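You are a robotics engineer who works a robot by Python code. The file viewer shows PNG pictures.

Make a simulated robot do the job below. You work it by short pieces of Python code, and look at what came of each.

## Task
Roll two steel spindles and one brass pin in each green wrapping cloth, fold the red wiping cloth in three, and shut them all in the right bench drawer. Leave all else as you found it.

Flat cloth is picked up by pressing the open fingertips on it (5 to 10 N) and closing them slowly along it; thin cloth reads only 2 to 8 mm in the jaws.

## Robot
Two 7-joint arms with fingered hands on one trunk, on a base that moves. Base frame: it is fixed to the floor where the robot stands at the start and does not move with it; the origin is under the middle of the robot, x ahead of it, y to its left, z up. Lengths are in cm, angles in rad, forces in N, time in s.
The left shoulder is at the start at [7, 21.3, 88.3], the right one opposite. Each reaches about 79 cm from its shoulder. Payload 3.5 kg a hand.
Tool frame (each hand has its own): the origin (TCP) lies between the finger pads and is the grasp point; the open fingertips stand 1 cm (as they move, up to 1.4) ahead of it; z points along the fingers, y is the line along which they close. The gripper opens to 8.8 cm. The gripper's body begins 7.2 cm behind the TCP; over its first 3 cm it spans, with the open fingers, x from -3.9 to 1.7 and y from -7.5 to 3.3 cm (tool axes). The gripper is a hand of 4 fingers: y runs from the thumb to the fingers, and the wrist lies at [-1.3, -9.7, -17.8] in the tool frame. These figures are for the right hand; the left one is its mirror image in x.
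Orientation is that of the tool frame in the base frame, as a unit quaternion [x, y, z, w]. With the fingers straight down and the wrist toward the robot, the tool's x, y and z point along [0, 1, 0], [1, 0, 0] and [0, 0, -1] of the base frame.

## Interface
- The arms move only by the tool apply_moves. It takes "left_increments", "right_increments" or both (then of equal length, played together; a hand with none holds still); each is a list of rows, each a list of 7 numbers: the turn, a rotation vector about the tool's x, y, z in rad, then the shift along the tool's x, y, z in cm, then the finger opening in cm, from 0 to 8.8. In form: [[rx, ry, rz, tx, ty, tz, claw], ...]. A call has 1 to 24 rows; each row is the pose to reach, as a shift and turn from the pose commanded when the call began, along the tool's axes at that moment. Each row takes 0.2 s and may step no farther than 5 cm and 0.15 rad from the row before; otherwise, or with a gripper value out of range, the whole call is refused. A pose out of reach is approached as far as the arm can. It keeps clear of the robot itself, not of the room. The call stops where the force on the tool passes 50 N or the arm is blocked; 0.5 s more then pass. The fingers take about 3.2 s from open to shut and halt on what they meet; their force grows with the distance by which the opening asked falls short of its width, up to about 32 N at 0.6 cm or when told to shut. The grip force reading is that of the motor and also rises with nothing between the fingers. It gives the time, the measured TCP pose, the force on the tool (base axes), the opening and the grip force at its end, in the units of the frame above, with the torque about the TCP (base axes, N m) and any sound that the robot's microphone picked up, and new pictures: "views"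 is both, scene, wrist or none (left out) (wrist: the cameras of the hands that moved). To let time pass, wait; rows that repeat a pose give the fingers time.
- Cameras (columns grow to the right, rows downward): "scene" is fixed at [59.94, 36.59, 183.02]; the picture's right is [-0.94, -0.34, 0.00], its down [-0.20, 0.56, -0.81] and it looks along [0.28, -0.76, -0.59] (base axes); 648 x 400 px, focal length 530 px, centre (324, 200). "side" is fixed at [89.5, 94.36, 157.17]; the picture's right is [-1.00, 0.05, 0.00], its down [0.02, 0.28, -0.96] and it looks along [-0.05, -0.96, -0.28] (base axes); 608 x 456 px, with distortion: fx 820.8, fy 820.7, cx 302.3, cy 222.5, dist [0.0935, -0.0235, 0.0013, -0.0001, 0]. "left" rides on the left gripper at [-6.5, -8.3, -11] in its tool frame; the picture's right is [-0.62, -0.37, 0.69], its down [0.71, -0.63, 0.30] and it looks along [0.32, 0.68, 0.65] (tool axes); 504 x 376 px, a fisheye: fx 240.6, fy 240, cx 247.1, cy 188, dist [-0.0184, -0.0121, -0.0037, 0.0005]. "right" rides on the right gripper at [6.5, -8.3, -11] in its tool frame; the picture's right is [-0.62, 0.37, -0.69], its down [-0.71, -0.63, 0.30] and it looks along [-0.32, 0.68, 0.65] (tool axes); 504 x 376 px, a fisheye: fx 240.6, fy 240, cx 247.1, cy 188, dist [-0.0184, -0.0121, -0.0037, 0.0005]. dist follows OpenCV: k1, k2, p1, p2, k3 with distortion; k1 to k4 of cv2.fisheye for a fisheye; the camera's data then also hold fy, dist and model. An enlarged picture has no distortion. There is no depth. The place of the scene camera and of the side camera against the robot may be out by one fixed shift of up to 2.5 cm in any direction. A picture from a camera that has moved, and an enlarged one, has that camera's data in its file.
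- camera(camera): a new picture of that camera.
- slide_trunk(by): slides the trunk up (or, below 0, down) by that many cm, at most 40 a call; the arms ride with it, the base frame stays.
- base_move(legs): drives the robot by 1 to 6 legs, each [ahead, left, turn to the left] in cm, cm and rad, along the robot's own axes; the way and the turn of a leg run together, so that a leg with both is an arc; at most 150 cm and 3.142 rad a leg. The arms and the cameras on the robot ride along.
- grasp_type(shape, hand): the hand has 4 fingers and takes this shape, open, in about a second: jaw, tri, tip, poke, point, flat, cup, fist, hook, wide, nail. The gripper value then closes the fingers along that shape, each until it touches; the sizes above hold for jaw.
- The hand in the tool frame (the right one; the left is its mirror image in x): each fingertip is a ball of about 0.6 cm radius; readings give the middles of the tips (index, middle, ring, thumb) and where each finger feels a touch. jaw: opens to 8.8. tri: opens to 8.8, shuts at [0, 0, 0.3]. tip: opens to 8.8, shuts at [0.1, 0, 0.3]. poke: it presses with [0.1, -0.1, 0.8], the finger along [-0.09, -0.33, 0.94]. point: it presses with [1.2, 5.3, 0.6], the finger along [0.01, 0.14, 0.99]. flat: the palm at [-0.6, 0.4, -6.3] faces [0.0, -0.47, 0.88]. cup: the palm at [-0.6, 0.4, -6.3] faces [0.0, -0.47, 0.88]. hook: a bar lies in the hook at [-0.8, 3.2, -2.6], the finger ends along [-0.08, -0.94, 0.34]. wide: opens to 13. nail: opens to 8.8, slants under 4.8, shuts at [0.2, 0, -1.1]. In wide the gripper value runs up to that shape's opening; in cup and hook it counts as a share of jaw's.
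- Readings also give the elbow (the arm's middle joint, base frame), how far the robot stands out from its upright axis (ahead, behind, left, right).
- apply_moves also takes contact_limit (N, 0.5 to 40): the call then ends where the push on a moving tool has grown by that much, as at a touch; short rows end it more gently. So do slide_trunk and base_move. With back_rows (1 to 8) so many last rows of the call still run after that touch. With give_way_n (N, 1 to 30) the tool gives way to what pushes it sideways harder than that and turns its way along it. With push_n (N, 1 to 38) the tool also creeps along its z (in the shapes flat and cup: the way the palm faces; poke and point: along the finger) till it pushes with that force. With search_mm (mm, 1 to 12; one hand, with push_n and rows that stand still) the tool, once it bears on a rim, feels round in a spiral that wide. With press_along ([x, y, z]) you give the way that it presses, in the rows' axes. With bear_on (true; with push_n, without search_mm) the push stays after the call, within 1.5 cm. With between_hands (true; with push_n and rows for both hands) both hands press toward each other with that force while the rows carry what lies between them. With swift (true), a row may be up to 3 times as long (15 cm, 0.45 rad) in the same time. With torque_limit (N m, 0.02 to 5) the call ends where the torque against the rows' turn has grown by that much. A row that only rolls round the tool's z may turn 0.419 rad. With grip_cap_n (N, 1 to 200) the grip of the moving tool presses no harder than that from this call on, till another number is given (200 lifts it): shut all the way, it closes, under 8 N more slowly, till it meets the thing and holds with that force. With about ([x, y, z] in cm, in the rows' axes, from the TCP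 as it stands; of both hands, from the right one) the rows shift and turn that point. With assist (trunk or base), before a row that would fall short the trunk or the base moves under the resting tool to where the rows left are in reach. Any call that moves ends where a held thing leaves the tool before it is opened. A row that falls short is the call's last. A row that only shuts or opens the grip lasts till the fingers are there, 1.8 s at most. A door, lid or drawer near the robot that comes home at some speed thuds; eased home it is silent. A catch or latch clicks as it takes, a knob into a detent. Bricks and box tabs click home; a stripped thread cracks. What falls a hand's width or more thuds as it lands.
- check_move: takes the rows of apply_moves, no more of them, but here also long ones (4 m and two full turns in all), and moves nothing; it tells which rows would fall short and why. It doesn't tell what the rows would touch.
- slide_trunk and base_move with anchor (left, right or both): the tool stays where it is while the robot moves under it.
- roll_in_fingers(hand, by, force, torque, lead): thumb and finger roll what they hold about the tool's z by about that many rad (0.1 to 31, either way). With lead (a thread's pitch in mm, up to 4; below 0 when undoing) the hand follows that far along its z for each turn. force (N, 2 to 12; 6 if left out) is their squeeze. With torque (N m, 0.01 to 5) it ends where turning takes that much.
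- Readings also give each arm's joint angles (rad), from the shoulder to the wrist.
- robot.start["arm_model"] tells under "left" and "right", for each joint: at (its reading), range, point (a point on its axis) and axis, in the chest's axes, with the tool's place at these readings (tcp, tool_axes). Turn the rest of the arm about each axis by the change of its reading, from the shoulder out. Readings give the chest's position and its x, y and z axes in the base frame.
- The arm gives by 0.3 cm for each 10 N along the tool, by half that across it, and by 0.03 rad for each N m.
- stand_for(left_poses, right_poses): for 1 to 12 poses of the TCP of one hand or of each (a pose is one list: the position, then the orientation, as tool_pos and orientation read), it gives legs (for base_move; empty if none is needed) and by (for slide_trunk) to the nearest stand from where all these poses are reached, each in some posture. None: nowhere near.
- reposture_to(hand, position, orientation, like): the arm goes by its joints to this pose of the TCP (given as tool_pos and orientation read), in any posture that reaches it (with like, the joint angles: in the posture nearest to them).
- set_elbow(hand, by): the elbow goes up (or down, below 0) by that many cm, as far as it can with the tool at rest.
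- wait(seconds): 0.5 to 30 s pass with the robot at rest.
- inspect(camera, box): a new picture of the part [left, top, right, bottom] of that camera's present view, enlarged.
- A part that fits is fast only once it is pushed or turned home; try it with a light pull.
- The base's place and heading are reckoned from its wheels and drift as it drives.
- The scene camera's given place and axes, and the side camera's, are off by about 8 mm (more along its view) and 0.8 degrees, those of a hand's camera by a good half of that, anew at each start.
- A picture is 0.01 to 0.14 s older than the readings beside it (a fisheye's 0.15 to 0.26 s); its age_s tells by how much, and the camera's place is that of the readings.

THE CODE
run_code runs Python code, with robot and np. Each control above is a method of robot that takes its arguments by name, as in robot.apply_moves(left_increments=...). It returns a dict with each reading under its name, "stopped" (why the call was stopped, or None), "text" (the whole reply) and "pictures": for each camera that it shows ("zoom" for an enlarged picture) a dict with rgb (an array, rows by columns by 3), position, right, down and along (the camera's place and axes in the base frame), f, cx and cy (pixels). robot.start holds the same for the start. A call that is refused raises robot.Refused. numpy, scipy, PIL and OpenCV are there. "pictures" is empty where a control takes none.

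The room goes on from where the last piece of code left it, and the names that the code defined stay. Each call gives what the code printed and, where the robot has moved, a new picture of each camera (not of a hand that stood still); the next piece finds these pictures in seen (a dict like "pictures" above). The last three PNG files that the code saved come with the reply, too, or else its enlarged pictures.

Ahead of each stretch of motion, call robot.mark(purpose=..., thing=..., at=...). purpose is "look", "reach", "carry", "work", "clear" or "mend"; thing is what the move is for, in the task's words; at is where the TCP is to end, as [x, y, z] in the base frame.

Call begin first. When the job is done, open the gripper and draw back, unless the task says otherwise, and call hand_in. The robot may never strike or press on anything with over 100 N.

Request:
begin()

```text
The code runs in /workdir/runs/start0.
time: 0.0
left_tool_pos: [49.36, -7.46, 98.38]
left_orientation: [0.705, 0.71, 0.002, -0.002]
left_wrist_force: [0.0, 0.0, 0.0]
left_torque: [0.0, 0.0, 0.0]
left_grip_width: 8.77
left_grip_force: 0.0
left_shape: jaw
left_fingertips: [[-0.48, 4.94, 0.23], [0.9, 5.01, 0.28], [2.29, 4.93, 0.02], [-0.02, -5.0, 0.1]]
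left_joint angles: [2.801, -0.309, 0.84, 1.11, 0.946, -0.883, -0.075]
left_elbow: [18.0, 10.3, 113.52]
right_tool_pos: [32.9, -45.83, 89.19]
right_orientation: [0.708, 0.706, -0.001, 0.0]
right_wrist_force: [0.0, 0.0, 0.0]
right_torque: [0.0, 0.0, 0.0]
right_grip_width: 8.77
right_grip_force: 0.0
right_shape: jaw
right_fingertips: [[0.51, 4.88, 0.18], [-0.88, 4.97, 0.32], [-2.31, 5.09, -0.05], [-0.04, -4.98, 0.12]]
right_joint angles: [2.752, -0.016, -1.545, 1.958, -1.33, -0.485, -0.428]
right_elbow: [18.3, -23.69, 115.59]
trunk travel left (down, up): [-44.6, 39.4]
robot x, y, heading: [0.0, 0.22, 0.001]
stands out: [56.0, 26.0, 28.0, 52.0]
chest position: [0.19, -0.16, 88.25]
chest axes: [[1.0, 0.0, -0.0021], [0.0, 1.0, 0.0017], [0.0021, -0.0017, 1.0]]
at 0 s; pictures: scene, right, left, side
```

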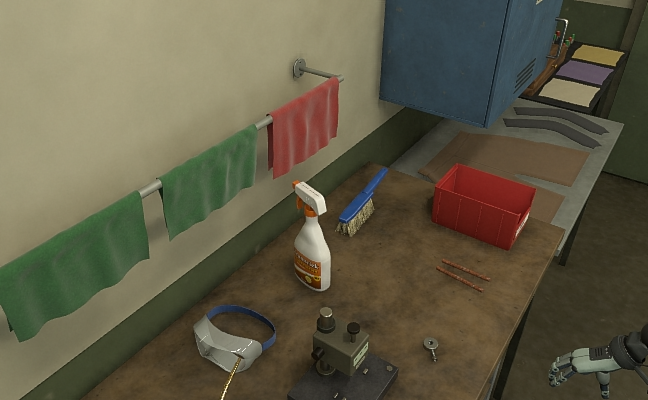

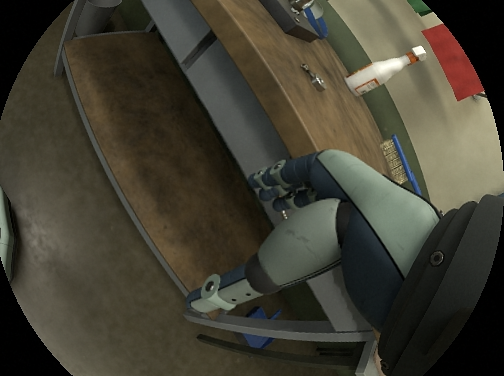

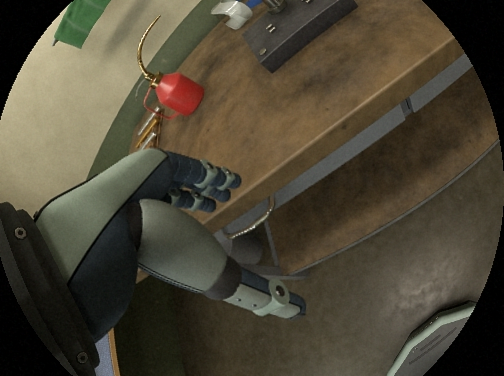

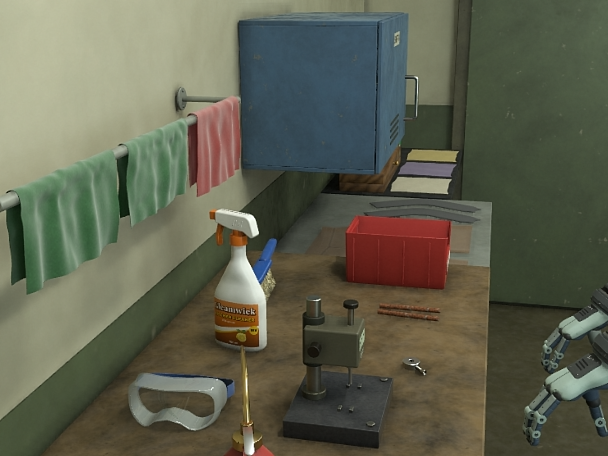

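```python
import json, os
print(robot.start.keys())
for k,v in robot.start.items():
    if k not in('pictures','text'):
        print(k, v)
for k,p in robot.start['pictures'].items():
    print(k,{a:(b if a!='rgb' else b.shape) for a,b in p.items()})
print(os.listdir('.'))
```

```text
dict_keys(['stopped', 'text', 'time', 'left_tool_pos', 'left_orientation', 'left_wrist_force', 'left_torque', 'left_grip_width', 'left_grip_force', 'left_shape', 'left_fingertips', 'left_joint angles', 'left_elbow', 'right_tool_pos', 'right_orientation', 'right_wrist_force', 'right_torque', 'right_grip_width', 'right_grip_force', 'right_shape', 'right_fingertips', 'right_joint angles', 'right_elbow', 'trunk travel left (down, up)', 'robot x, y, heading', 'stands out', 'chest position', 'chest axes', 'pictures', 'arm_model'])
stopped None
time 0.0
left_tool_pos [49.36, -7.46, 98.38]
left_orientation [0.705, 0.71, 0.002, -0.002]
left_wrist_force [0.0, 0.0, 0.0]
left_torque [0.0, 0.0, 0.0]
left_grip_width 8.77
left_grip_force 0.0
left_shape jaw
left_fingertips [[-0.48, 4.94, 0.23], [0.9, 5.01, 0.28], [2.29, 4.93, 0.02], [-0.02, -5.0, 0.1]]
left_joint angles [2.801, -0.309, 0.84, 1.11, 0.946, -0.883, -0.075]
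left_elbow [18.0, 10.3, 113.52]
right_tool_pos [32.9, -45.83, 89.19]
right_orientation [0.708, 0.706, -0.001, 0.0]
right_wrist_force [0.0, 0.0, 0.0]
right_torque [0.0, 0.0, 0.0]
right_grip_width 8.77
right_grip_force 0.0
right_shape jaw
right_fingertips [[0.51, 4.88, 0.18], [-0.88, 4.97, 0.32], [-2.31, 5.09, -0.05], [-0.04, -4.98, 0.12]]
right_joint angles [2.752, -0.016, -1.545, 1.958, -1.33, -0.485, -0.428]
right_elbow [18.3, -23.69, 115.59]
trunk travel left (down, up) [-44.6, 39.4]
robot x, y, heading [0.0, 0.22, 0.001]
stands out [56.0, 26.0, 28.0, 52.0]
chest position [0.19, -0.16, 88.25]
chest axes [[1.0, 0.0, -0.0021], [0.0, 1.0, 0.0017], [0.0021, -0.0017, 1.0]]
arm_model {'left': {'at': [2.80108, -0.30875, 0.83968, 1.10985, 0.94649, -0.88314, -0.07557], 'range': [[-1.15192, 2.96706], [-0.40143, 2.56563], [-2.56563, 2.56563], [0.03491, 2.51327], [-1.46608, 1.46608], [-2.00713, 2.00713], [-3.00197, 3.00197]], 'point': [[6.81, 14.69, 0.01], [6.81, 21.44, -0.01], [9.61, 18.76, 7.96], [17.75, 10.46, 25.27], [31.98, -6.48, 28.41], [39.19, -6.01, 28.13], [42.52, -5.97, 23.75]], 'axis': [[0.0, -1.0, 0.0017], [-0.9433, 0.0006, 0.332], [-0.3163, 0.3024, -0.8992], [0.7696, 0.636, -0.0568], [0.0366, 0.0449, 0.9983], [0.0674, -0.9968, 0.0424], [-0.6046, -0.007, 0.7965]], 'slides': [False, False, False, False, False, False, False], 'tcp': [48.95, -7.14, 10.37], 'tool_axes': [[-0.0072, 1.0, 0.0033], [1.0, 0.0072, 0.0036], [0.0036, 0.0033, -1.0]]}, 'right': {'at': [2.75326, -0.01536, -1.54514, 1.95896, -1.32959, -0.48503, -0.42691], 'range': [[-1.15192, 2.96706], [-0.40143, 2.56563], [-2.56563, 2.56563], [0.03491, 2.51327], [-1.46608, 1.46608], [-2.00713, 2.00713], [-3.00197, 3.00197]], 'point': [[6.81, -14.39, 0.05], [6.81, -21.14, 0.07], [10.15, -20.99, 8.27], [18.01, -23.53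, 27.41], [16.5, -45.23, 22.26], [22.8, -46.66, 19.02], [26.12, -46.69, 14.63]], 'axis': [[0.0, -1.0, 0.0017], [0.9263, -0.0006, -0.3767], [0.3767, 0.0169, 0.9262], [0.9259, 0.025, -0.377], [-0.3598, 0.3627, -0.8596], [-0.3331, -0.9106, -0.2448], [0.6033, -0.0063, -0.7975]], 'slides': [False, False, False, False, False, False, False], 'tcp': [32.53, -45.53, 1.25], 'tool_axes': [[0.0031, 1.0, -0.0055], [1.0, -0.0031, 0.0019], [0.0018, -0.0055, -1.0]]}}
scene {'position': array([ 59.94,  36.59, 183.02]), 'right': array([-0.9398, -0.3418,  0.    ]), 'down': array([-0.2026,  0.5572, -0.8053]), 'along': array([ 0.2752, -0.7568, -0.5929]), 'f': 530.4, 'cx': 324.0, 'cy': 200.0, 'age_s': 0.09, 'rgb': (400, 648, 3)}
right {'position': array([ 24.61, -39.28, 100.16]), 'right': array([ 0.3676, -0.6196,  0.6935]), 'down': array([-0.6328, -0.7131, -0.3017]), 'along': array([ 0.6814, -0.328 , -0.6542]), 'f': 240.6, 'cx': 247.1, 'cy': 188.0, 'fy': 240.0, 'dist': array([-0.0184, -0.0121, -0.0037,  0.0005]), 'model': 'fisheye', 'age_s': 0.218, 'rgb': (376, 504, 3)}
left {'position': array([ 41.11, -14.09, 109.36]), 'right': array([-0.3641, -0.618 , -0.6969]), 'down': array([-0.6352,  0.7119, -0.2996]), 'along': array([ 0.6812,  0.3335, -0.6516]), 'f': 240.6, 'cx': 247.1, 'cy': 188.0, 'fy': 240.0, 'dist': array([-0.0184, -0.0121, -0.0037,  0.0005]), 'model': 'fisheye', 'age_s': 0.22, 'rgb': (376, 504, 3)}
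side {'position': array([ 89.5 ,  94.36, 157.17]), 'right': array([-0.9986,  0.053 ,  0.    ]), 'down': array([ 0.0151,  0.284 , -0.9587]), 'along': array([-0.0508, -0.9573, -0.2844]), 'f': 820.8, 'cx': 302.3, 'cy': 222.5, 'fy': 820.7, 'dist': array([ 0.0935, -0.0235,  0.0013, -0.0001,  0.    ]), 'model': 'radial', 'age_s': 0.086, 'rgb': (456, 608, 3)}
['now.json', '.link', '.new', '.mark', '.shown', 'printed.txt', 'pics']
at 0 s; pictures: none, as the robot has not moved
```

```python
import cv2
from PIL import Image
from scipy.spatial.transform import Rotation as Rot
np.set_printoptions(precision=2, suppress=True, linewidth=160)
S0=robot.start['pictures']
def ray(p,u,v):
    m=p.get('model')
    fx=p['f']; fy=p.get('fy',fx)
    K=np.array([[fx,0,p['cx']],[0,fy,p['cy']],[0,0,1.]])
    pt=np.array([[[u,v]]],float)
    if m=='fisheye':
        x=(u-p['cx'])/fx; y=(v-p['cy'])/fy; rd=np.hypot(x,y); th=rd; k=p['dist']
        for _ in range(30):
            f=th*(1+k[0]*th**2+k[1]*th**4+k[2]*th**6+k[3]*th**8)-rd
            df=1+3*k[0]*th**2+5*k[1]*th**4+7*k[2]*th**6+9*k[3]*th**8
            th-=f/df
        s=np.sin(th)/max(rd,1e-9)
        d=np.array([x*s,y*s,np.cos(th)])
    elif m=='radial':
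        q=cv2.undistortPoints(pt,K,np.array(p['dist']))[0,0]; d=np.array([q[0],q[1],1])
    else:
        d=np.array([(u-p['cx'])/fx,(v-p['cy'])/fy,1])
    w=d[0]*np.array(p['right'])+d[1]*np.array(p['down'])+d[2]*np.array(p['along'])
    return np.array(p['position'],float), w/np.linalg.norm(w)
def proj(p,P):
    P=np.atleast_2d(np.array(P,float))-np.array(p['position'])
    c=np.stack([P@np.array(p['right']),P@np.array(p['down']),P@np.array(p['along'])],1)
    m=p.get('model'); fx=p['f']; fy=p.get('fy',fx)
    if m=='fisheye':
        r=np.hypot(c[:,0],c[:,1]); th=np.arctan2(r,c[:,2]); k=p['dist']
        rd=th*(1+k[0]*th**2+k[1]*th**4+k[2]*th**6+k[3]*th**8)
        x=c[:,0]/np.maximum(r,1e-9)*rd; y=c[:,1]/np.maximum(r,1e-9)*rd
    else:
        x=c[:,0]/c[:,2]; y=c[:,1]/c[:,2]
        if m=='radial':
            k=p['dist']; r2=x*x+y*y; g=1+k[0]*r2+k[1]*r2*r2+k[4]*r2**3
            x,y=x*g+2*k[2]*x*y+k[3]*(r2+2*x*x), y*g+k[2]*(r2+2*y*y)+2*k[3]*x*y
    return np.stack([fx*x+p['cx'],fy*y+p['cy']],1)
def onz(p,u,v,z):
    o,d=ray(p,u,v); return o+d*(z-o[2])/d[2]
def onplane(p,u,v,P0,n):
    o,d=ray(p,u,v); n=np.array(n,float); return o+d*((np.array(P0)-o)@n)/(d@n)
def tri(*obs):
    A=np.zeros((3,3));b=np.zeros(3);R=[]
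    for p,u,v in obs:
        o,d=ray(p,u,v); M=np.eye(3)-np.outer(d,d); A+=M;b+=M@o;R.append((o,M))
    P=np.linalg.solve(A,b)
    return P,[round(float(np.linalg.norm(M@(P-o))),2) for o,M in R]
def show(p,name,box=None,s=2,grid=0):
    im=p['rgb'] if isinstance(p,dict) else p
    if box is None: box=[0,0,im.shape[1],im.shape[0]]
    l,t,r,b=box
    c=cv2.resize(np.ascontiguousarray(im[t:b,l:r]),None,fx=s,fy=s,interpolation=cv2.INTER_CUBIC)
    if grid:
        for u in range((l//grid+1)*grid,r,grid):
            cv2.line(c,(int((u-l+.5)*s),0),(int((u-l+.5)*s),8),(255,255,0),1); cv2.putText(c,str(u),(int((u-l)*s)-10,20),0,0.35,(255,255,0),1)
        for v in range((t//grid+1)*grid,b,grid):
            cv2.line(c,(0,int((v-t+.5)*s)),(8,int((v-t+.5)*s)),(255,255,0),1); cv2.putText(c,str(v),(10,int((v-t+.5)*s)+4),0,0.35,(255,255,0),1)
    Image.fromarray(c).save(name)
show(S0['scene'],'a.png',grid=50);show(S0['side'],'b.png',grid=50);show(S0['left'],'c.png',grid=50)
```

```text
at 0 s; pictures: a.png, b.png, c.png
```

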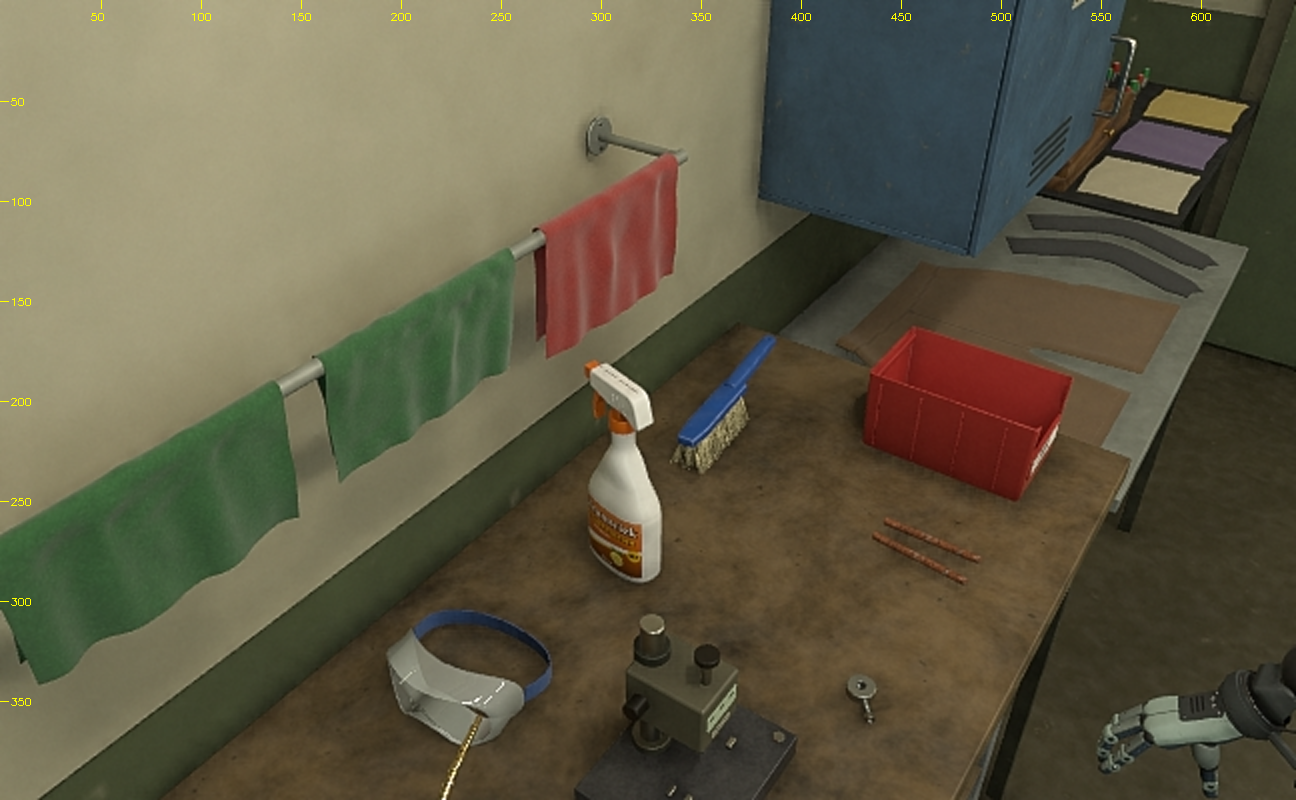

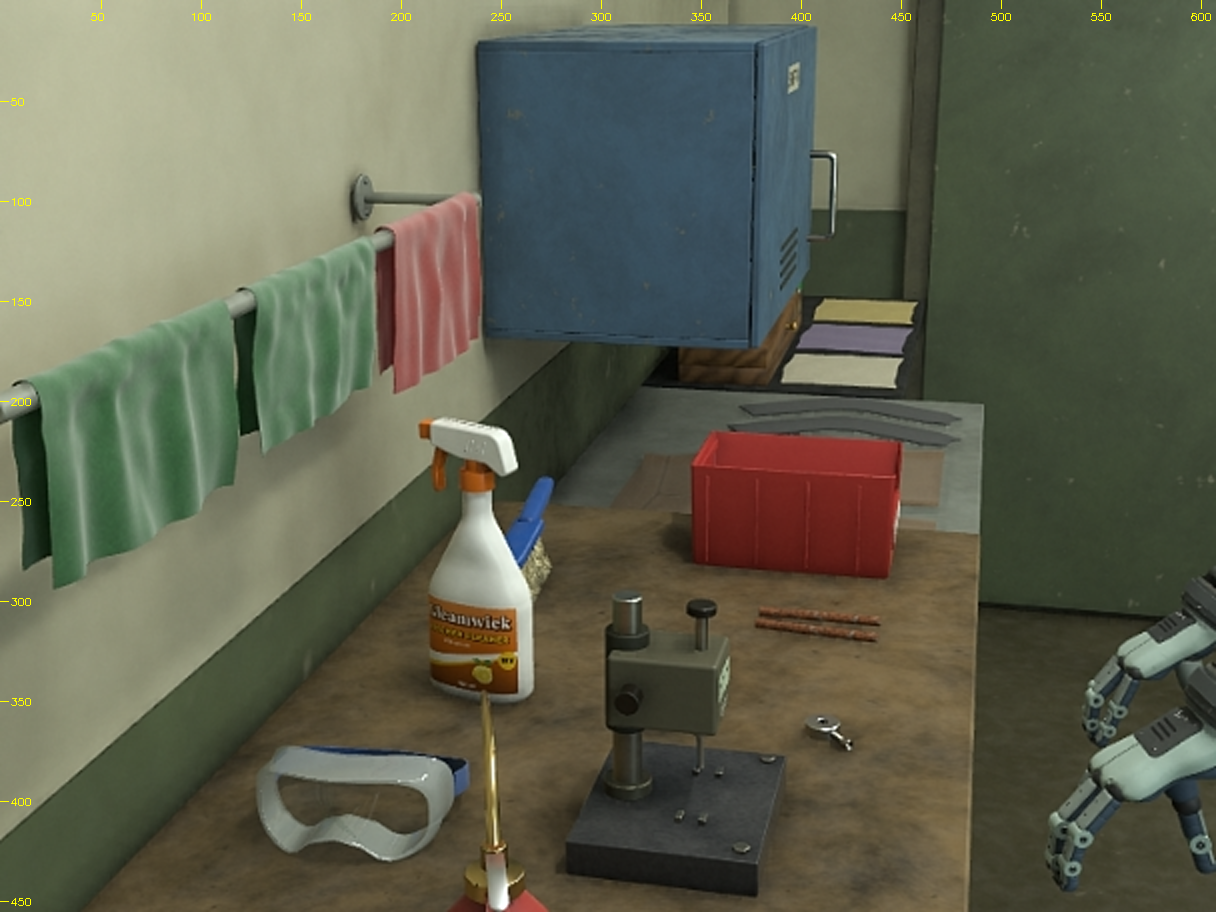

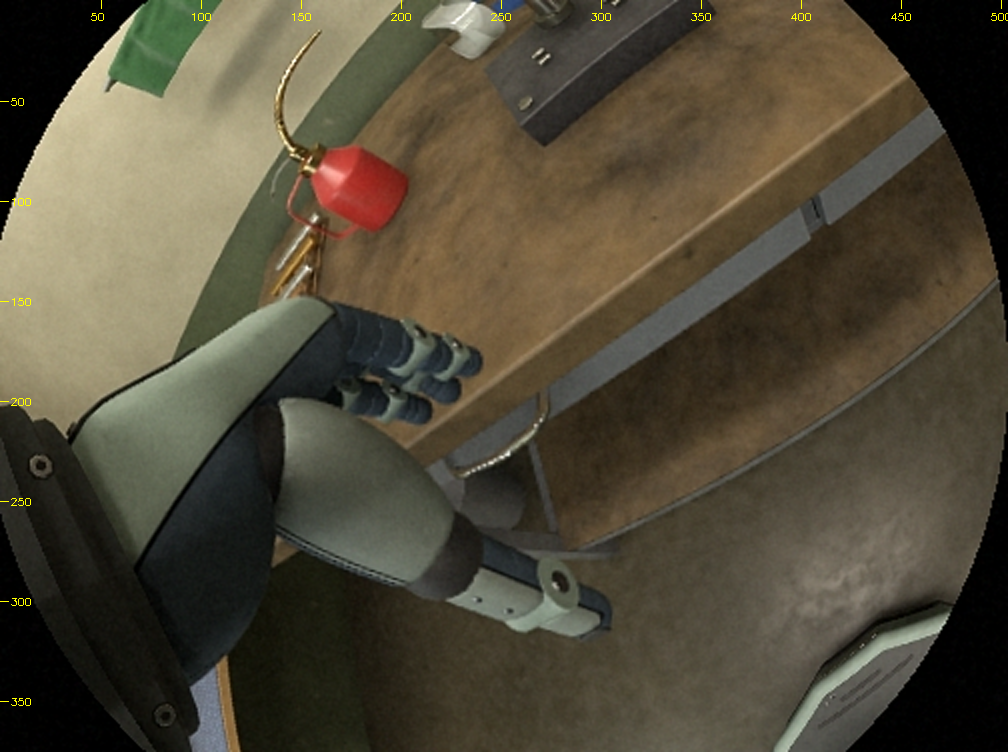

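```python
z1=robot.inspect(camera='left',box=[110,70,210,170])['pictures']['zoom']
z2=robot.inspect(camera='right',box=[130,0,400,376])['pictures']['zoom']
print({a:(b if a!='rgb' else b.shape) for a,b in z1.items()})
show(z1,'a.png',s=1.5,grid=50);show(z2,'b.png',s=1.5,grid=50);show(S0['right'],'c.png',grid=50)
```

```text
{'position': array([ 41.11, -14.09, 109.36]), 'right': array([-0.36, -0.62, -0.7 ]), 'down': array([-0.64,  0.71, -0.3 ]), 'along': array([ 0.68,  0.33, -0.65]), 'f': 883.3, 'cx': 641.4, 'cy': 561.9, 'age_s': 0.22, 'rgb': (504, 504, 3)}
at 0 s; pictures: a.png, b.png, c.png
```

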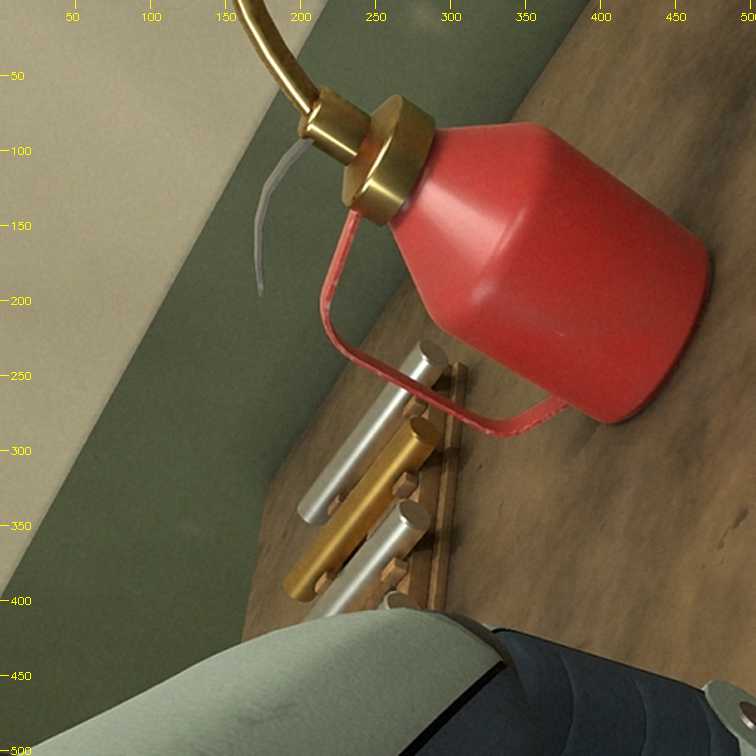

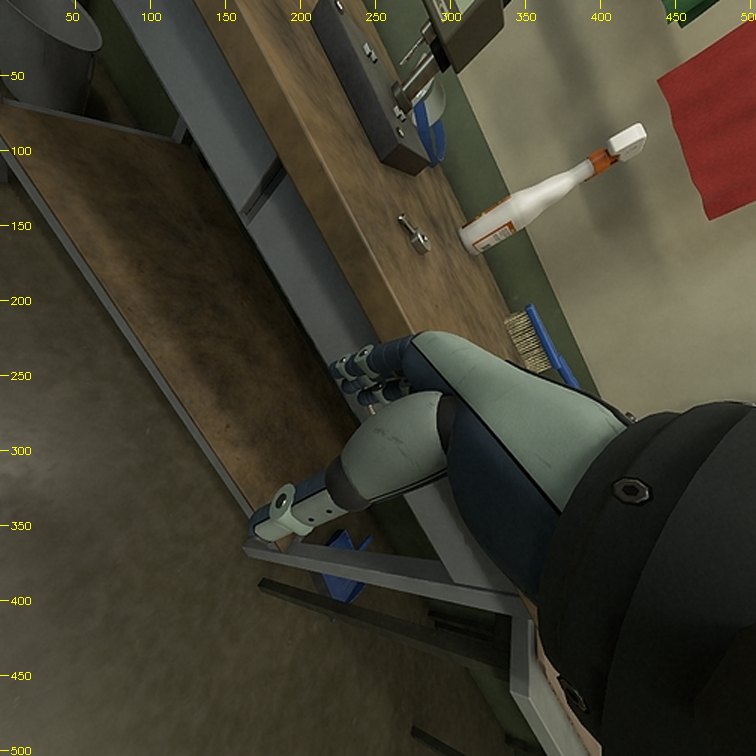

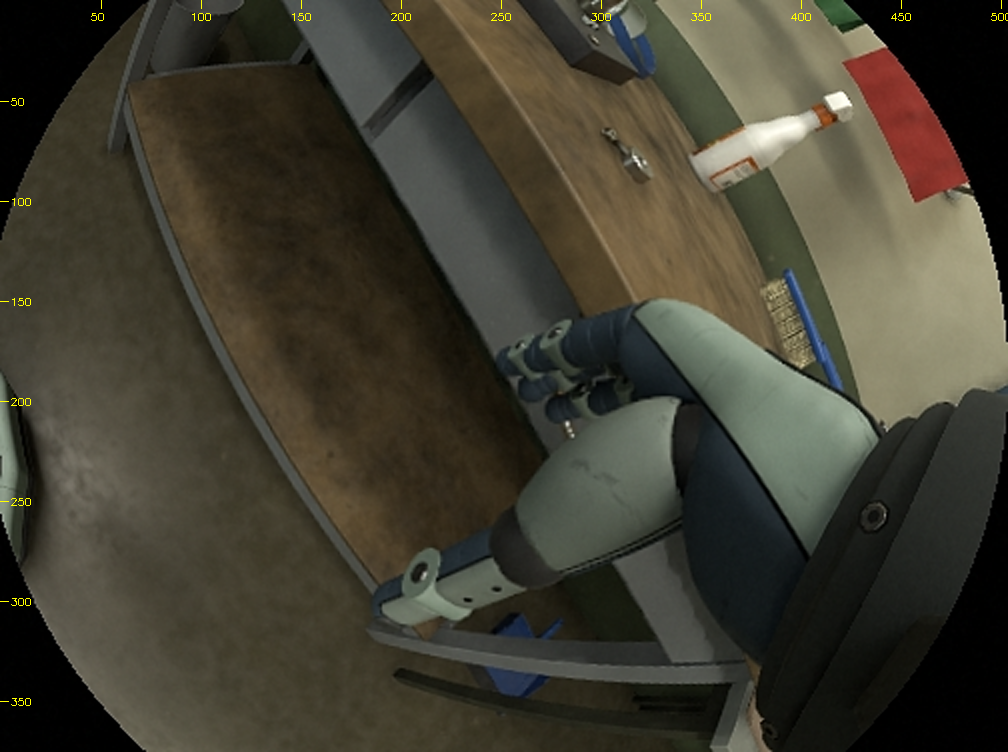

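```python
sc,sd,L0,R0=S0['scene'],S0['side'],S0['left'],S0['right']
pts={'press corner':((398,370),(392,378.5)),'die':((430.5,342.5),(411,360.5)),'bin bottom':((509,249),(444,287)),'bench corner':((564,229),(490,267)),
'rail end':((342,78),(239,99)),'flange':((299,68),(181,98)),'red near low':((273.5,178),(197,196)),'red far low':((336.5,136),(239,168)),'red near top':((271,115),(196,113)),
'g2 near low':((169.5,240),(131.5,226)),'g2 far low':((253.5,185),(186,190)),'g2 near top':((160,178),(127,144)),'g2 far top':((255,125),(186,119)),
'g1 near low':((19.5,341),(27,293)),'g1 far low':((149,258),(117,241)),'g1 far top':((138,191),(114,150)),
'nail1a':((442,260),(379,305)),'nail1b':((489,279),(439,310)),'nail2a':((437,268),(377,311)),'nail2b':((482,290),(438,318)),
'press top':((326,312),(313,298)),'spray nozzle':((293,184),(210,214)),'cab corner':((486,127),(375,173)),'bench back corner':((370,162),(228,251)),'oil tip':((240,358),(242,346))}
for k,(a,b) in pts.items():
    print(k,*tri((sc,*a),(sd,*b)))
print('die r',tri((sc,430.5,342.5),(sd,411,360.5),(R0,318,78)))
print('oil tip',tri((sc,240,358),(sd,242,346),(L0,159,16)))
```

```text
press corner [ 68.11 -29.46  93.05] [0.21, 0.21]
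die [ 63.19 -39.74  91.3 ] [0.43, 0.43]
bin bottom [ 49.48 -76.12  91.34] [0.78, 0.78]
bench corner [ 35.78 -89.63  91.15] [1.13, 1.13]
rail end [ 93.72 -68.95 134.67] [0.49, 0.49]
flange [105.21 -71.58 134.47] [0.36, 0.36]
red near low [100.86 -45.97 120.91] [0.42, 0.42]
red far low [ 93.99 -66.53 121.25] [0.47, 0.47]
red near top [100.47 -45.97 135.53] [0.44, 0.44]
g2 near low [108.07 -19.15 123.55] [0.33, 0.33]
g2 far low [101.93 -38.91 123.66] [0.22, 0.22]
g2 near top [108.29 -20.55 135.24] [0.48, 0.48]
g2 far top [101.85 -41.79 135.21] [0.46, 0.46]
g1 near low [115.78   6.24 123.45] [0.24, 0.24]
g1 far low [109.44 -14.87 122.68] [0.3, 0.3]
g1 far top [109.38 -16.28 135.27] [0.48, 0.48]
nail1a [ 65.24 -66.25  91.29] [0.55, 0.55]
nail1b [ 53.23 -63.55  91.09] [0.7, 0.7]
nail2a [ 66.01 -63.11  91.2 ] [0.43, 0.43]
nail2b [ 54.4  -59.09  91.22] [0.7, 0.7]
press top [ 81.72 -24.91 109.57] [0.25, 0.25]
spray nozzle [ 99.11 -51.92 115.91] [0.45, 0.45]
cab corner [  61.78 -101.27  111.79] [0.62, 0.62]
bench back corner [  97.48 -110.05   88.53] [0.75, 0.75]
oil tip [ 92.53 -11.73 107.85] [0.23, 0.23]
die r (array([ 62.93, -43.4 ,  89.7 ]), [1.76, 0.92, 1.99])
oil tip (array([ 92.85, -14.06, 107.26]), [1.61, 0.72, 2.01])
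at 0 s; pictures: none, as the robot has not moved
```

```python
import time
def ortho(p,z,xr,yr,res=0.15,ang=0,org=(0,0)):
    # picture: up = +x', left = +y'
    xs=np.arange(xr[1],xr[0],-res); ys=np.arange(yr[1],yr[0],-res)
    X,Y=np.meshgrid(xs,ys,indexing='ij'); c,s=np.cos(ang),np.sin(ang)
    P=np.stack([org[0]+c*X-s*Y,org[1]+s*X+c*Y,np.full_like(X,z)],-1).reshape(-1,3)
    uv=proj(p,P).astype(np.float32)
    if p.get('model')!='fisheye':
        uv[(P-p['position'])@p['along']<1]=-10
    uv=uv.reshape(X.shape+(2,))
    im=cv2.remap(np.ascontiguousarray(p['rgb']),uv[...,0],uv[...,1],cv2.INTER_CUBIC)
    return im
def gridon(im,xr,yr,res,step=10):
    im=im.copy(); ov=im.copy()
    for x in np.arange(np.ceil(xr[0]/step)*step,xr[1],step):
        r=int(round((xr[1]-x)/res)); cv2.line(ov,(0,r),(im.shape[1],r),(255,255,255),1)
    for y in np.arange(np.ceil(yr[0]/step)*step,yr[1],step):
        c=int(round((yr[1]-y)/res)); cv2.line(ov,(c,0),(c,im.shape[0]),(255,255,255),1)
    im=cv2.addWeighted(im,0.8,ov,0.2,0)
    for x in np.arange(np.ceil(xr[0]/step)*step,xr[1],step):
        r=int(round((xr[1]-x)/res)); cv2.putText(im,'%g'%x,(2,r-2),0,0.4,(255,255,0),1)
    for y in np.arange(np.ceil(yr[0]/step)*step,yr[1],step):
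        c=int(round((yr[1]-y)/res)); cv2.putText(im,'%g'%y,(c+2,12),0,0.4,(255,255,0),1)
    return im
A=-0.29
xr=(35,135);yr=(-100,100)
for n,p in (('a',sc),('b',L0),('c',R0)):
    Image.fromarray(gridon(ortho(p,90.3 if n=='a' else 89,xr,yr,0.16,A),xr,yr,0.16)).save(n+'.png')
```

```text
at 0 s; pictures: a.png, b.png, c.png
```

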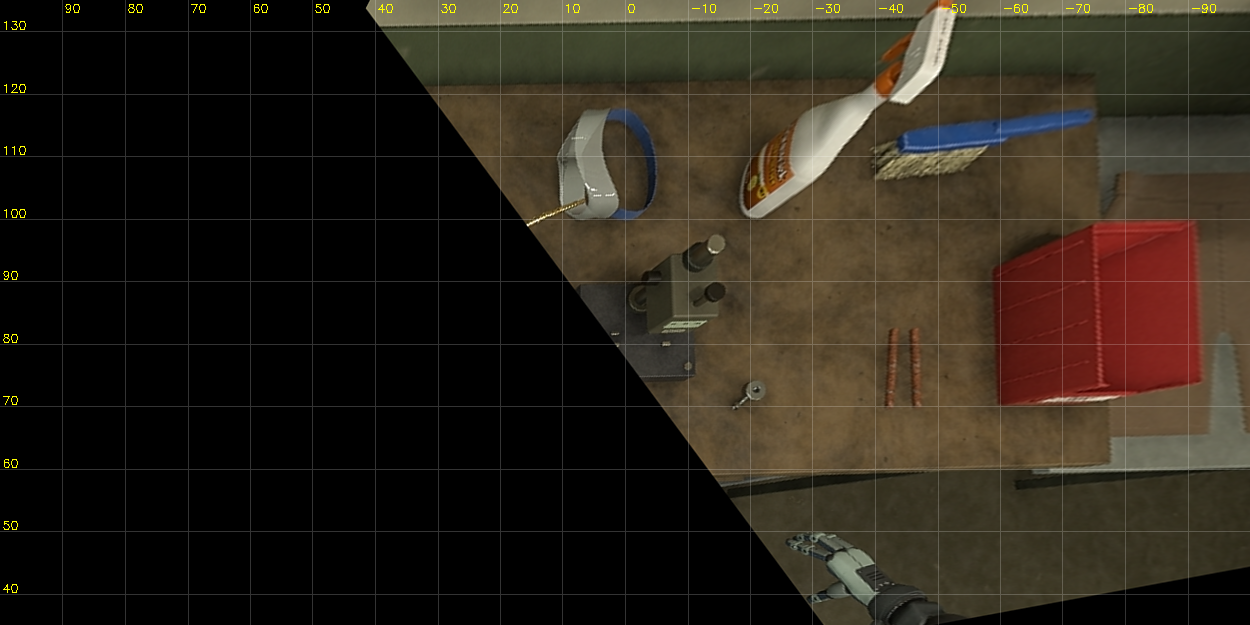

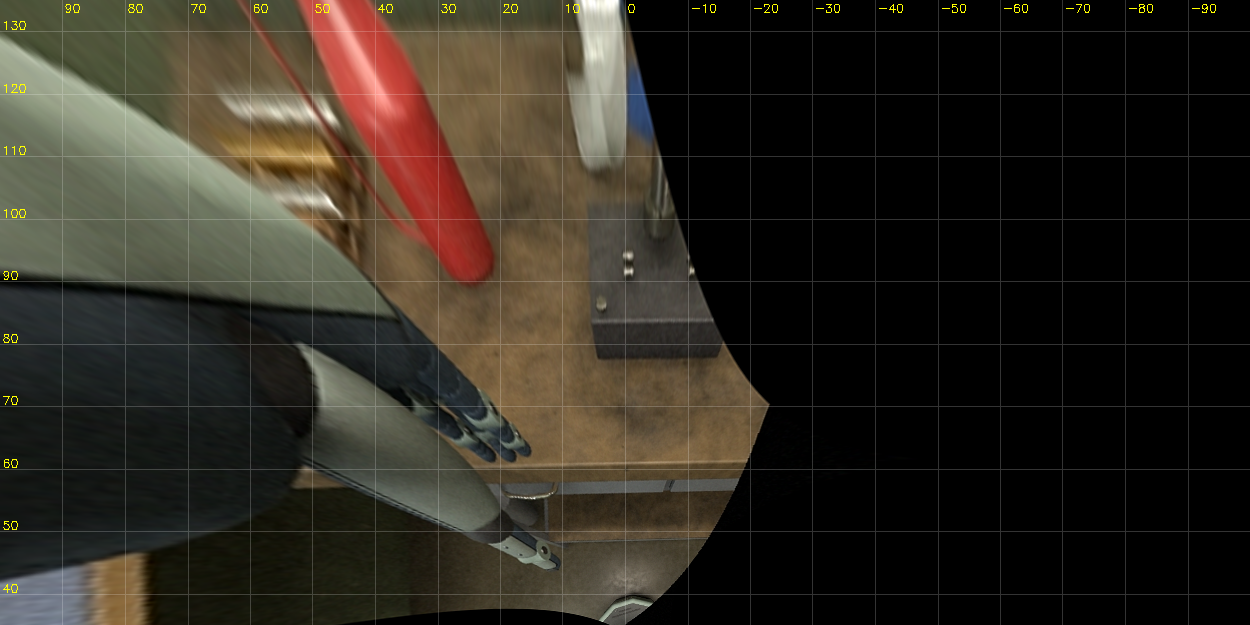

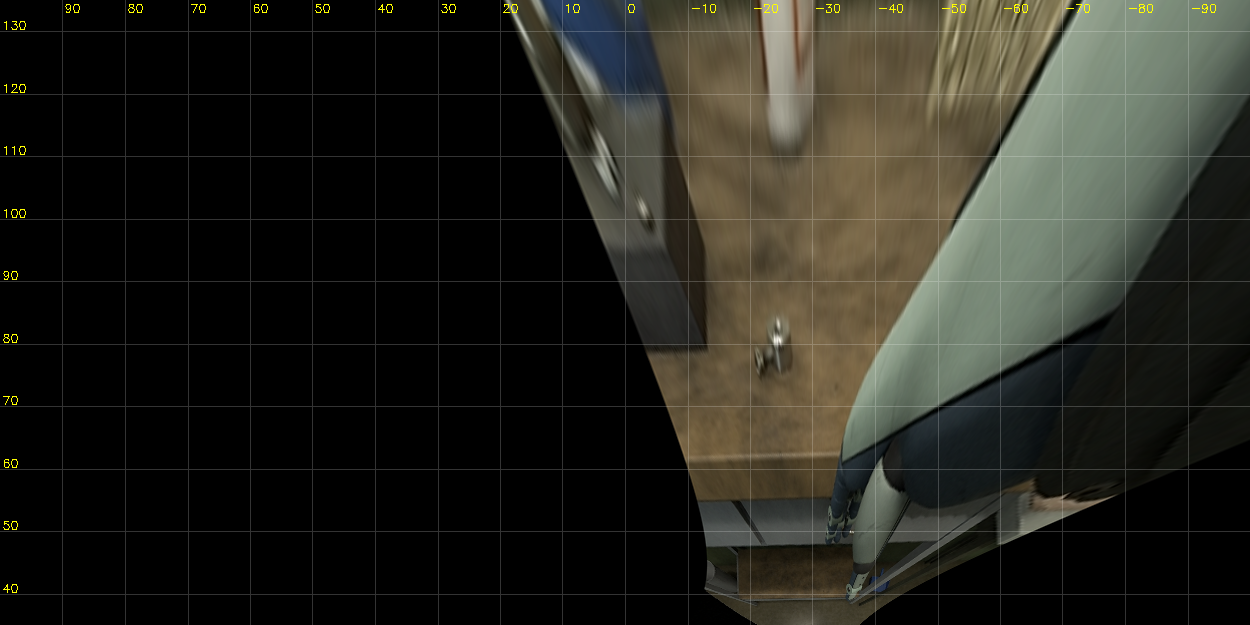

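```python
def zoom(cam,box): return robot.inspect(camera=cam,box=[int(b) for b in box])['pictures']['zoom']
za=zoom('side',[0,130,170,310]); zb=zoom('side',[110,80,260,235]); zc=zoom('scene',[0,160,200,360])
for z,n in((za,'a'),(zb,'b'),(zc,'c')): print(z['rgb'].shape); show(z,n+'.png',s=1.5,grid=50)
```

```text
(454, 608, 3)
(454, 608, 3)
(400, 648, 3)
at 0 s; pictures: a.png, b.png, c.png
```

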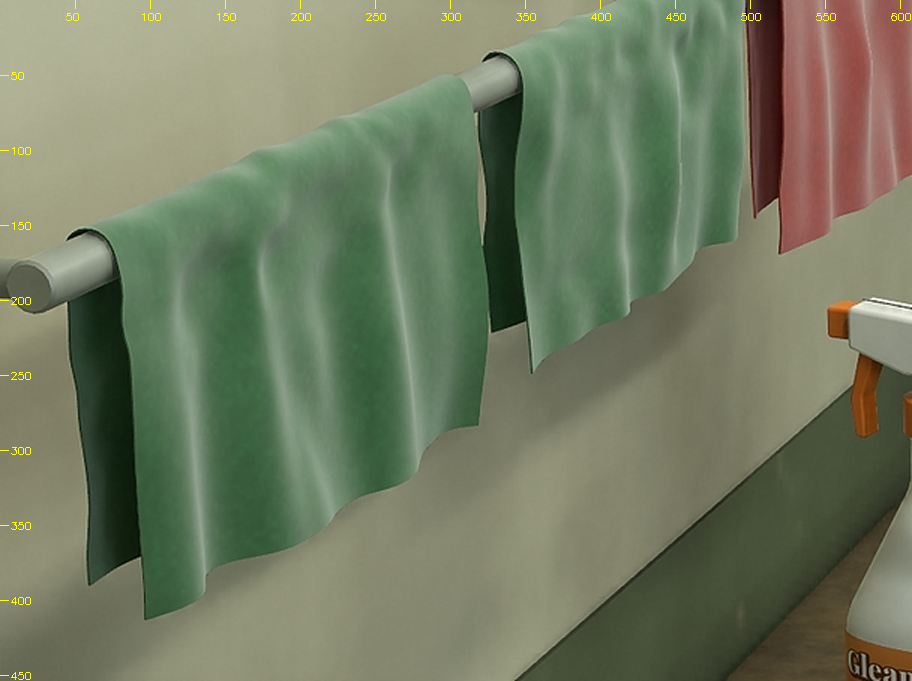

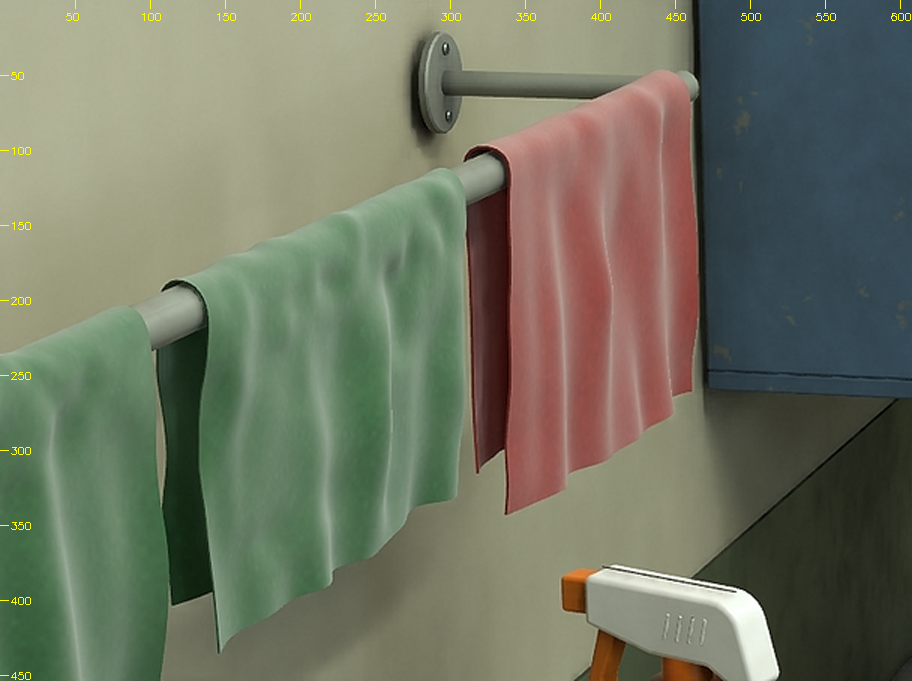

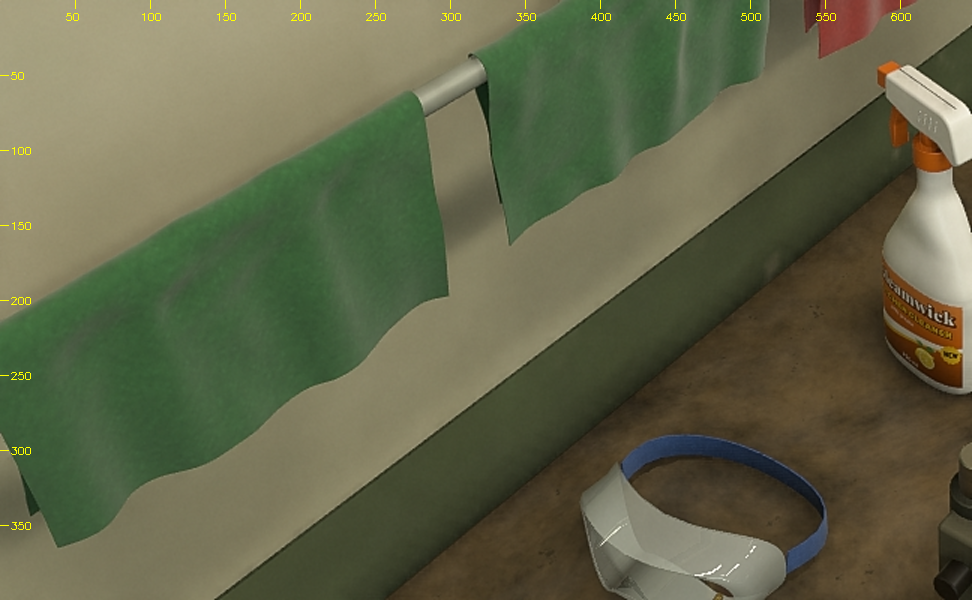

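```python
def toB(P,ang=-0.28):
    P=np.array(P,float); c,s=np.cos(ang),np.sin(ang); return np.array([c*P[0]+s*P[1],-s*P[0]+c*P[1],P[2]])
for k,a,b in [('g1 fL',(97.3,412.7),(38.7,364.7)),('g1 rL',(59.3,390),(20.7,344)),('g1 fR',(319.3,282.7),(298.7,197.3)),('g2 fL',(354.7,248.7),(340,163.3)),('g2 rL',(328,220.7),(334,136.7)),('g2 fR',(491,160),(508,49)),('red fL',(519.5,169),(546,39)),('red rL',(503,145),(537,21))]:
    P,e=tri((za,*a),(zc,*b)); print(k,P,toB(P),e)
for k,(a,b) in pts.items():
    print(k,toB(tri((sc,*a),(sd,*b))[0]))
zd=zoom('left',[30,0,130,70]); ze=zoom('right',[390,0,504,120]); zf=zoom('left',[60,290,200,376])
for z,n in((zd,'a'),(ze,'b'),(zf,'c')): print(z['rgb'].shape); show(z,n+'.png',s=1.5,grid=50)
```

```text
g1 fL [115.72   6.38 123.36] [109.45  38.11 123.36] [0.22, 0.22]
g1 rL [117.43   5.88 124.28] [111.23  38.1  124.28] [0.22, 0.22]
g1 fR [109.46 -14.91 122.52] [109.32  15.92 122.52] [0.29, 0.29]
g2 fL [108.14 -19.22 123.13] [109.24  11.41 123.13] [0.29, 0.29]
g2 rL [109.81 -21.11 124.22] [111.36  10.06 124.22] [0.23, 0.23]
g2 fR [102.25 -39.88 122.94] [109.29 -10.07 122.94] [0.37, 0.37]
red fL [100.85 -45.62 120.8 ] [109.53 -15.97 120.8 ] [0.37, 0.37]
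red rL [101.99 -46.14 122.42] [110.77 -16.16 122.42] [0.41, 0.41]
press corner [73.6  -9.49 93.05]
die [ 71.71 -20.73  91.3 ]
bin bottom [ 68.59 -59.49  91.34]
bench corner [ 59.16 -76.25  91.15]
rail end [109.13 -40.36 134.67]
flange [120.89 -39.72 134.47]
red near low [109.64 -16.31 120.91]
red far low [108.71 -37.97 121.25]
red near top [109.27 -16.41 135.53]
g2 near low [109.16  11.46 123.55]
g2 far low [108.71  -9.22 123.66]
g2 near top [109.75  10.18 135.24]
g2 far top [109.43 -12.02 135.21]
g1 near low [109.55  38.   123.45]
g1 far low [109.29  15.95 122.68]
g1 far top [109.62  14.58 135.27]
nail1a [ 81.01 -45.64  91.29]
nail1b [ 68.72 -46.36  91.09]
nail2a [ 80.88 -42.41  91.2 ]
nail2b [ 68.61 -41.75  91.22]
press top [ 85.42  -1.35 109.57]
spray nozzle [109.6  -22.51 115.91]
cab corner [ 87.36 -80.25 111.79]
bench back corner [124.1  -78.83  88.53]
oil tip [ 92.17  14.3  107.85]
(504, 504, 3)
(504, 504, 3)
(504, 504, 3)
at 0 s; pictures: a.png, b.png, c.png
```

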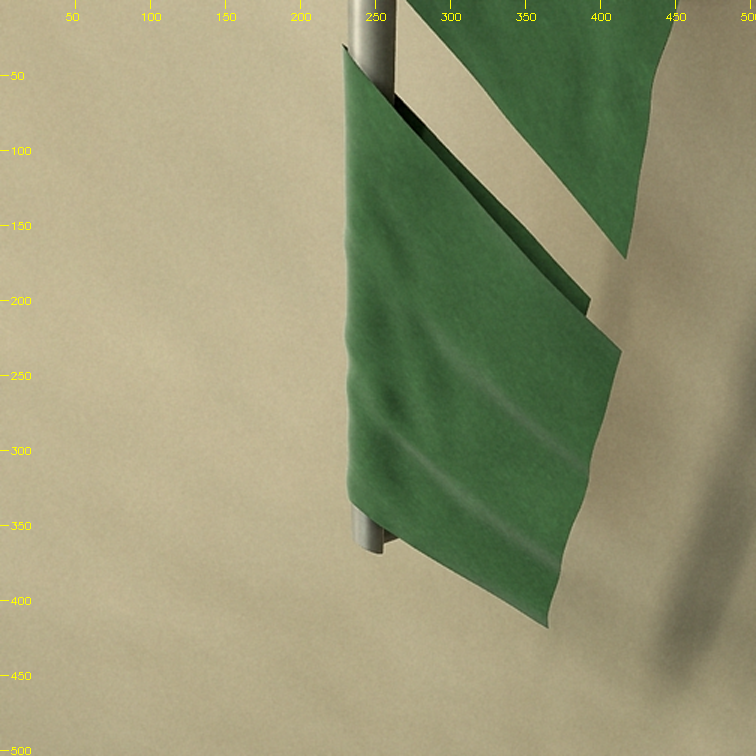

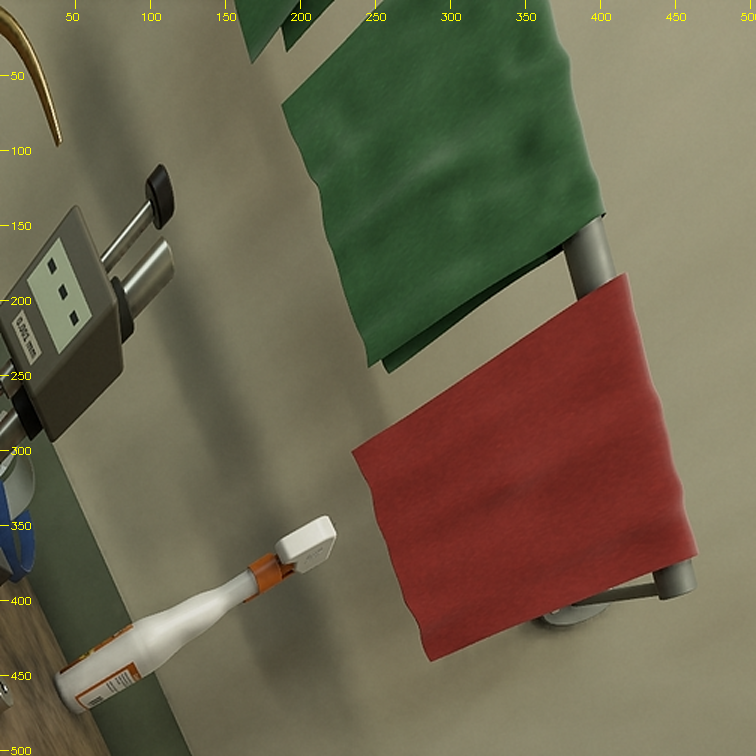

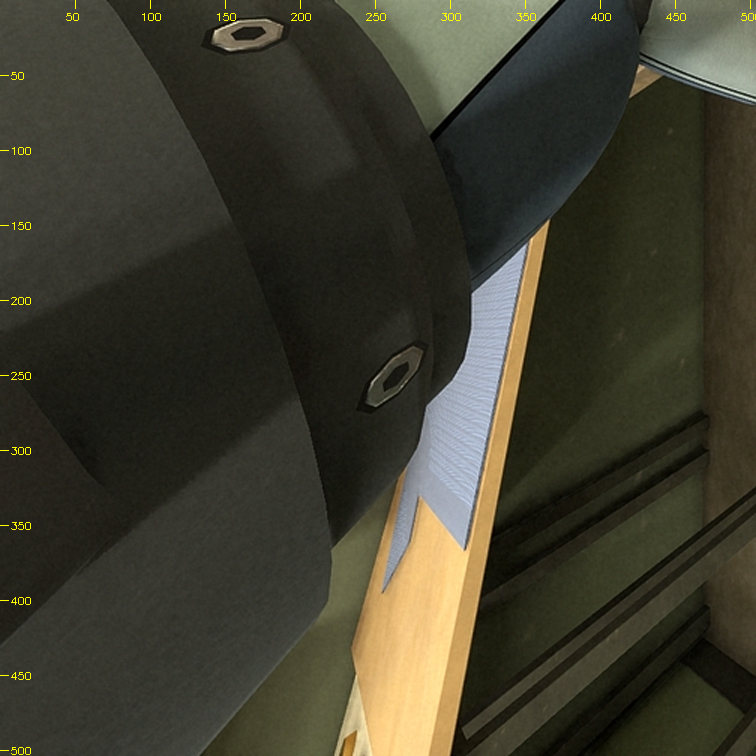

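```python
from scipy.optimize import least_squares
AM=robot.start['arm_model']
def fk(hand,q,full=False):
    m=AM[hand]; R=np.eye(3); t=np.zeros(3); P=[]
    for i in range(7):
        a=np.array(m['axis'][i]); a=a/np.linalg.norm(a); p=np.array(m['point'][i])
        P.append(R@p+t)
        Ri=Rot.from_rotvec(a*(q[i]-m['at'][i])).as_matrix()
        t=R@(p-Ri@p)+t; R=R@Ri
    T=np.array(m['tool_axes']).T; U,_,Vt=np.linalg.svd(T); T=U@Vt
    if full: return R@np.array(m['tcp'])+t,R@T,np.array(P)
    return R@np.array(m['tcp'])+t,R@T
for h in('left','right'):
    p,R,P=fk(h,np.zeros(7),True); print(h,p,'\n',R,'\n',P)
    m=AM[h]
    for i in range(7):
        q=np.zeros(7); q[i]=1e-3; _,R2=fk(h,q); print(i,Rot.from_matrix(R2@R.T).as_rotvec()*1e3)
show(zoom('scene',[530,310,648,400]),'a.png',s=1.5); show(zoom('side',[500,270,608,456]),'b.png',s=1.5)
show(zoom('left',[380,270,504,376]),'c.png',s=1.5)
```

```text
left [  4.01  20.04 -78.94] 
 [[ 0.   0.8 -0.6]
 [ 1.  -0.  -0. ]
 [-0.  -0.6 -0.8]] 
 [[  6.81  14.69   0.01]
 [  6.81  21.44   0.01]
 [  6.83  21.42  -8.86]
 [  3.97  21.39 -29.51]
 [  6.91  21.35 -51.66]
 [  6.93  21.33 -58.89]
 [  6.95  21.32 -64.4 ]]
0 [ 0. -1.  0.]
1 [1. 0. 0.]
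2 [-0.  0.  1.]
3 [-0.  1. -0.]
4 [1. 0. 0.]
5 [ 0. -1.  0.]
6 [-0.  0.  1.]
right [  4.02 -20.02 -78.88] 
 [[-0.   0.8 -0.6]
 [ 1.  -0.  -0. ]
 [-0.  -0.6 -0.8]] 
 [[  6.81 -14.39   0.05]
 [  6.81 -21.14   0.05]
 [  6.83 -21.16  -8.8 ]
 [  3.98 -21.19 -29.45]
 [  6.92 -21.23 -51.61]
 [  6.94 -21.24 -58.84]
 [  6.95 -21.25 -64.34]]
0 [-0. -1.  0.]
1 [-1.  0. -0.]
2 [ 0. -0. -1.]
3 [-0.  1. -0.]
4 [-1. -0. -0.]
5 [ 0. -1.  0.]
6 [ 0. -0. -1.]
at 0 s; pictures: a.png, b.png, c.png
```

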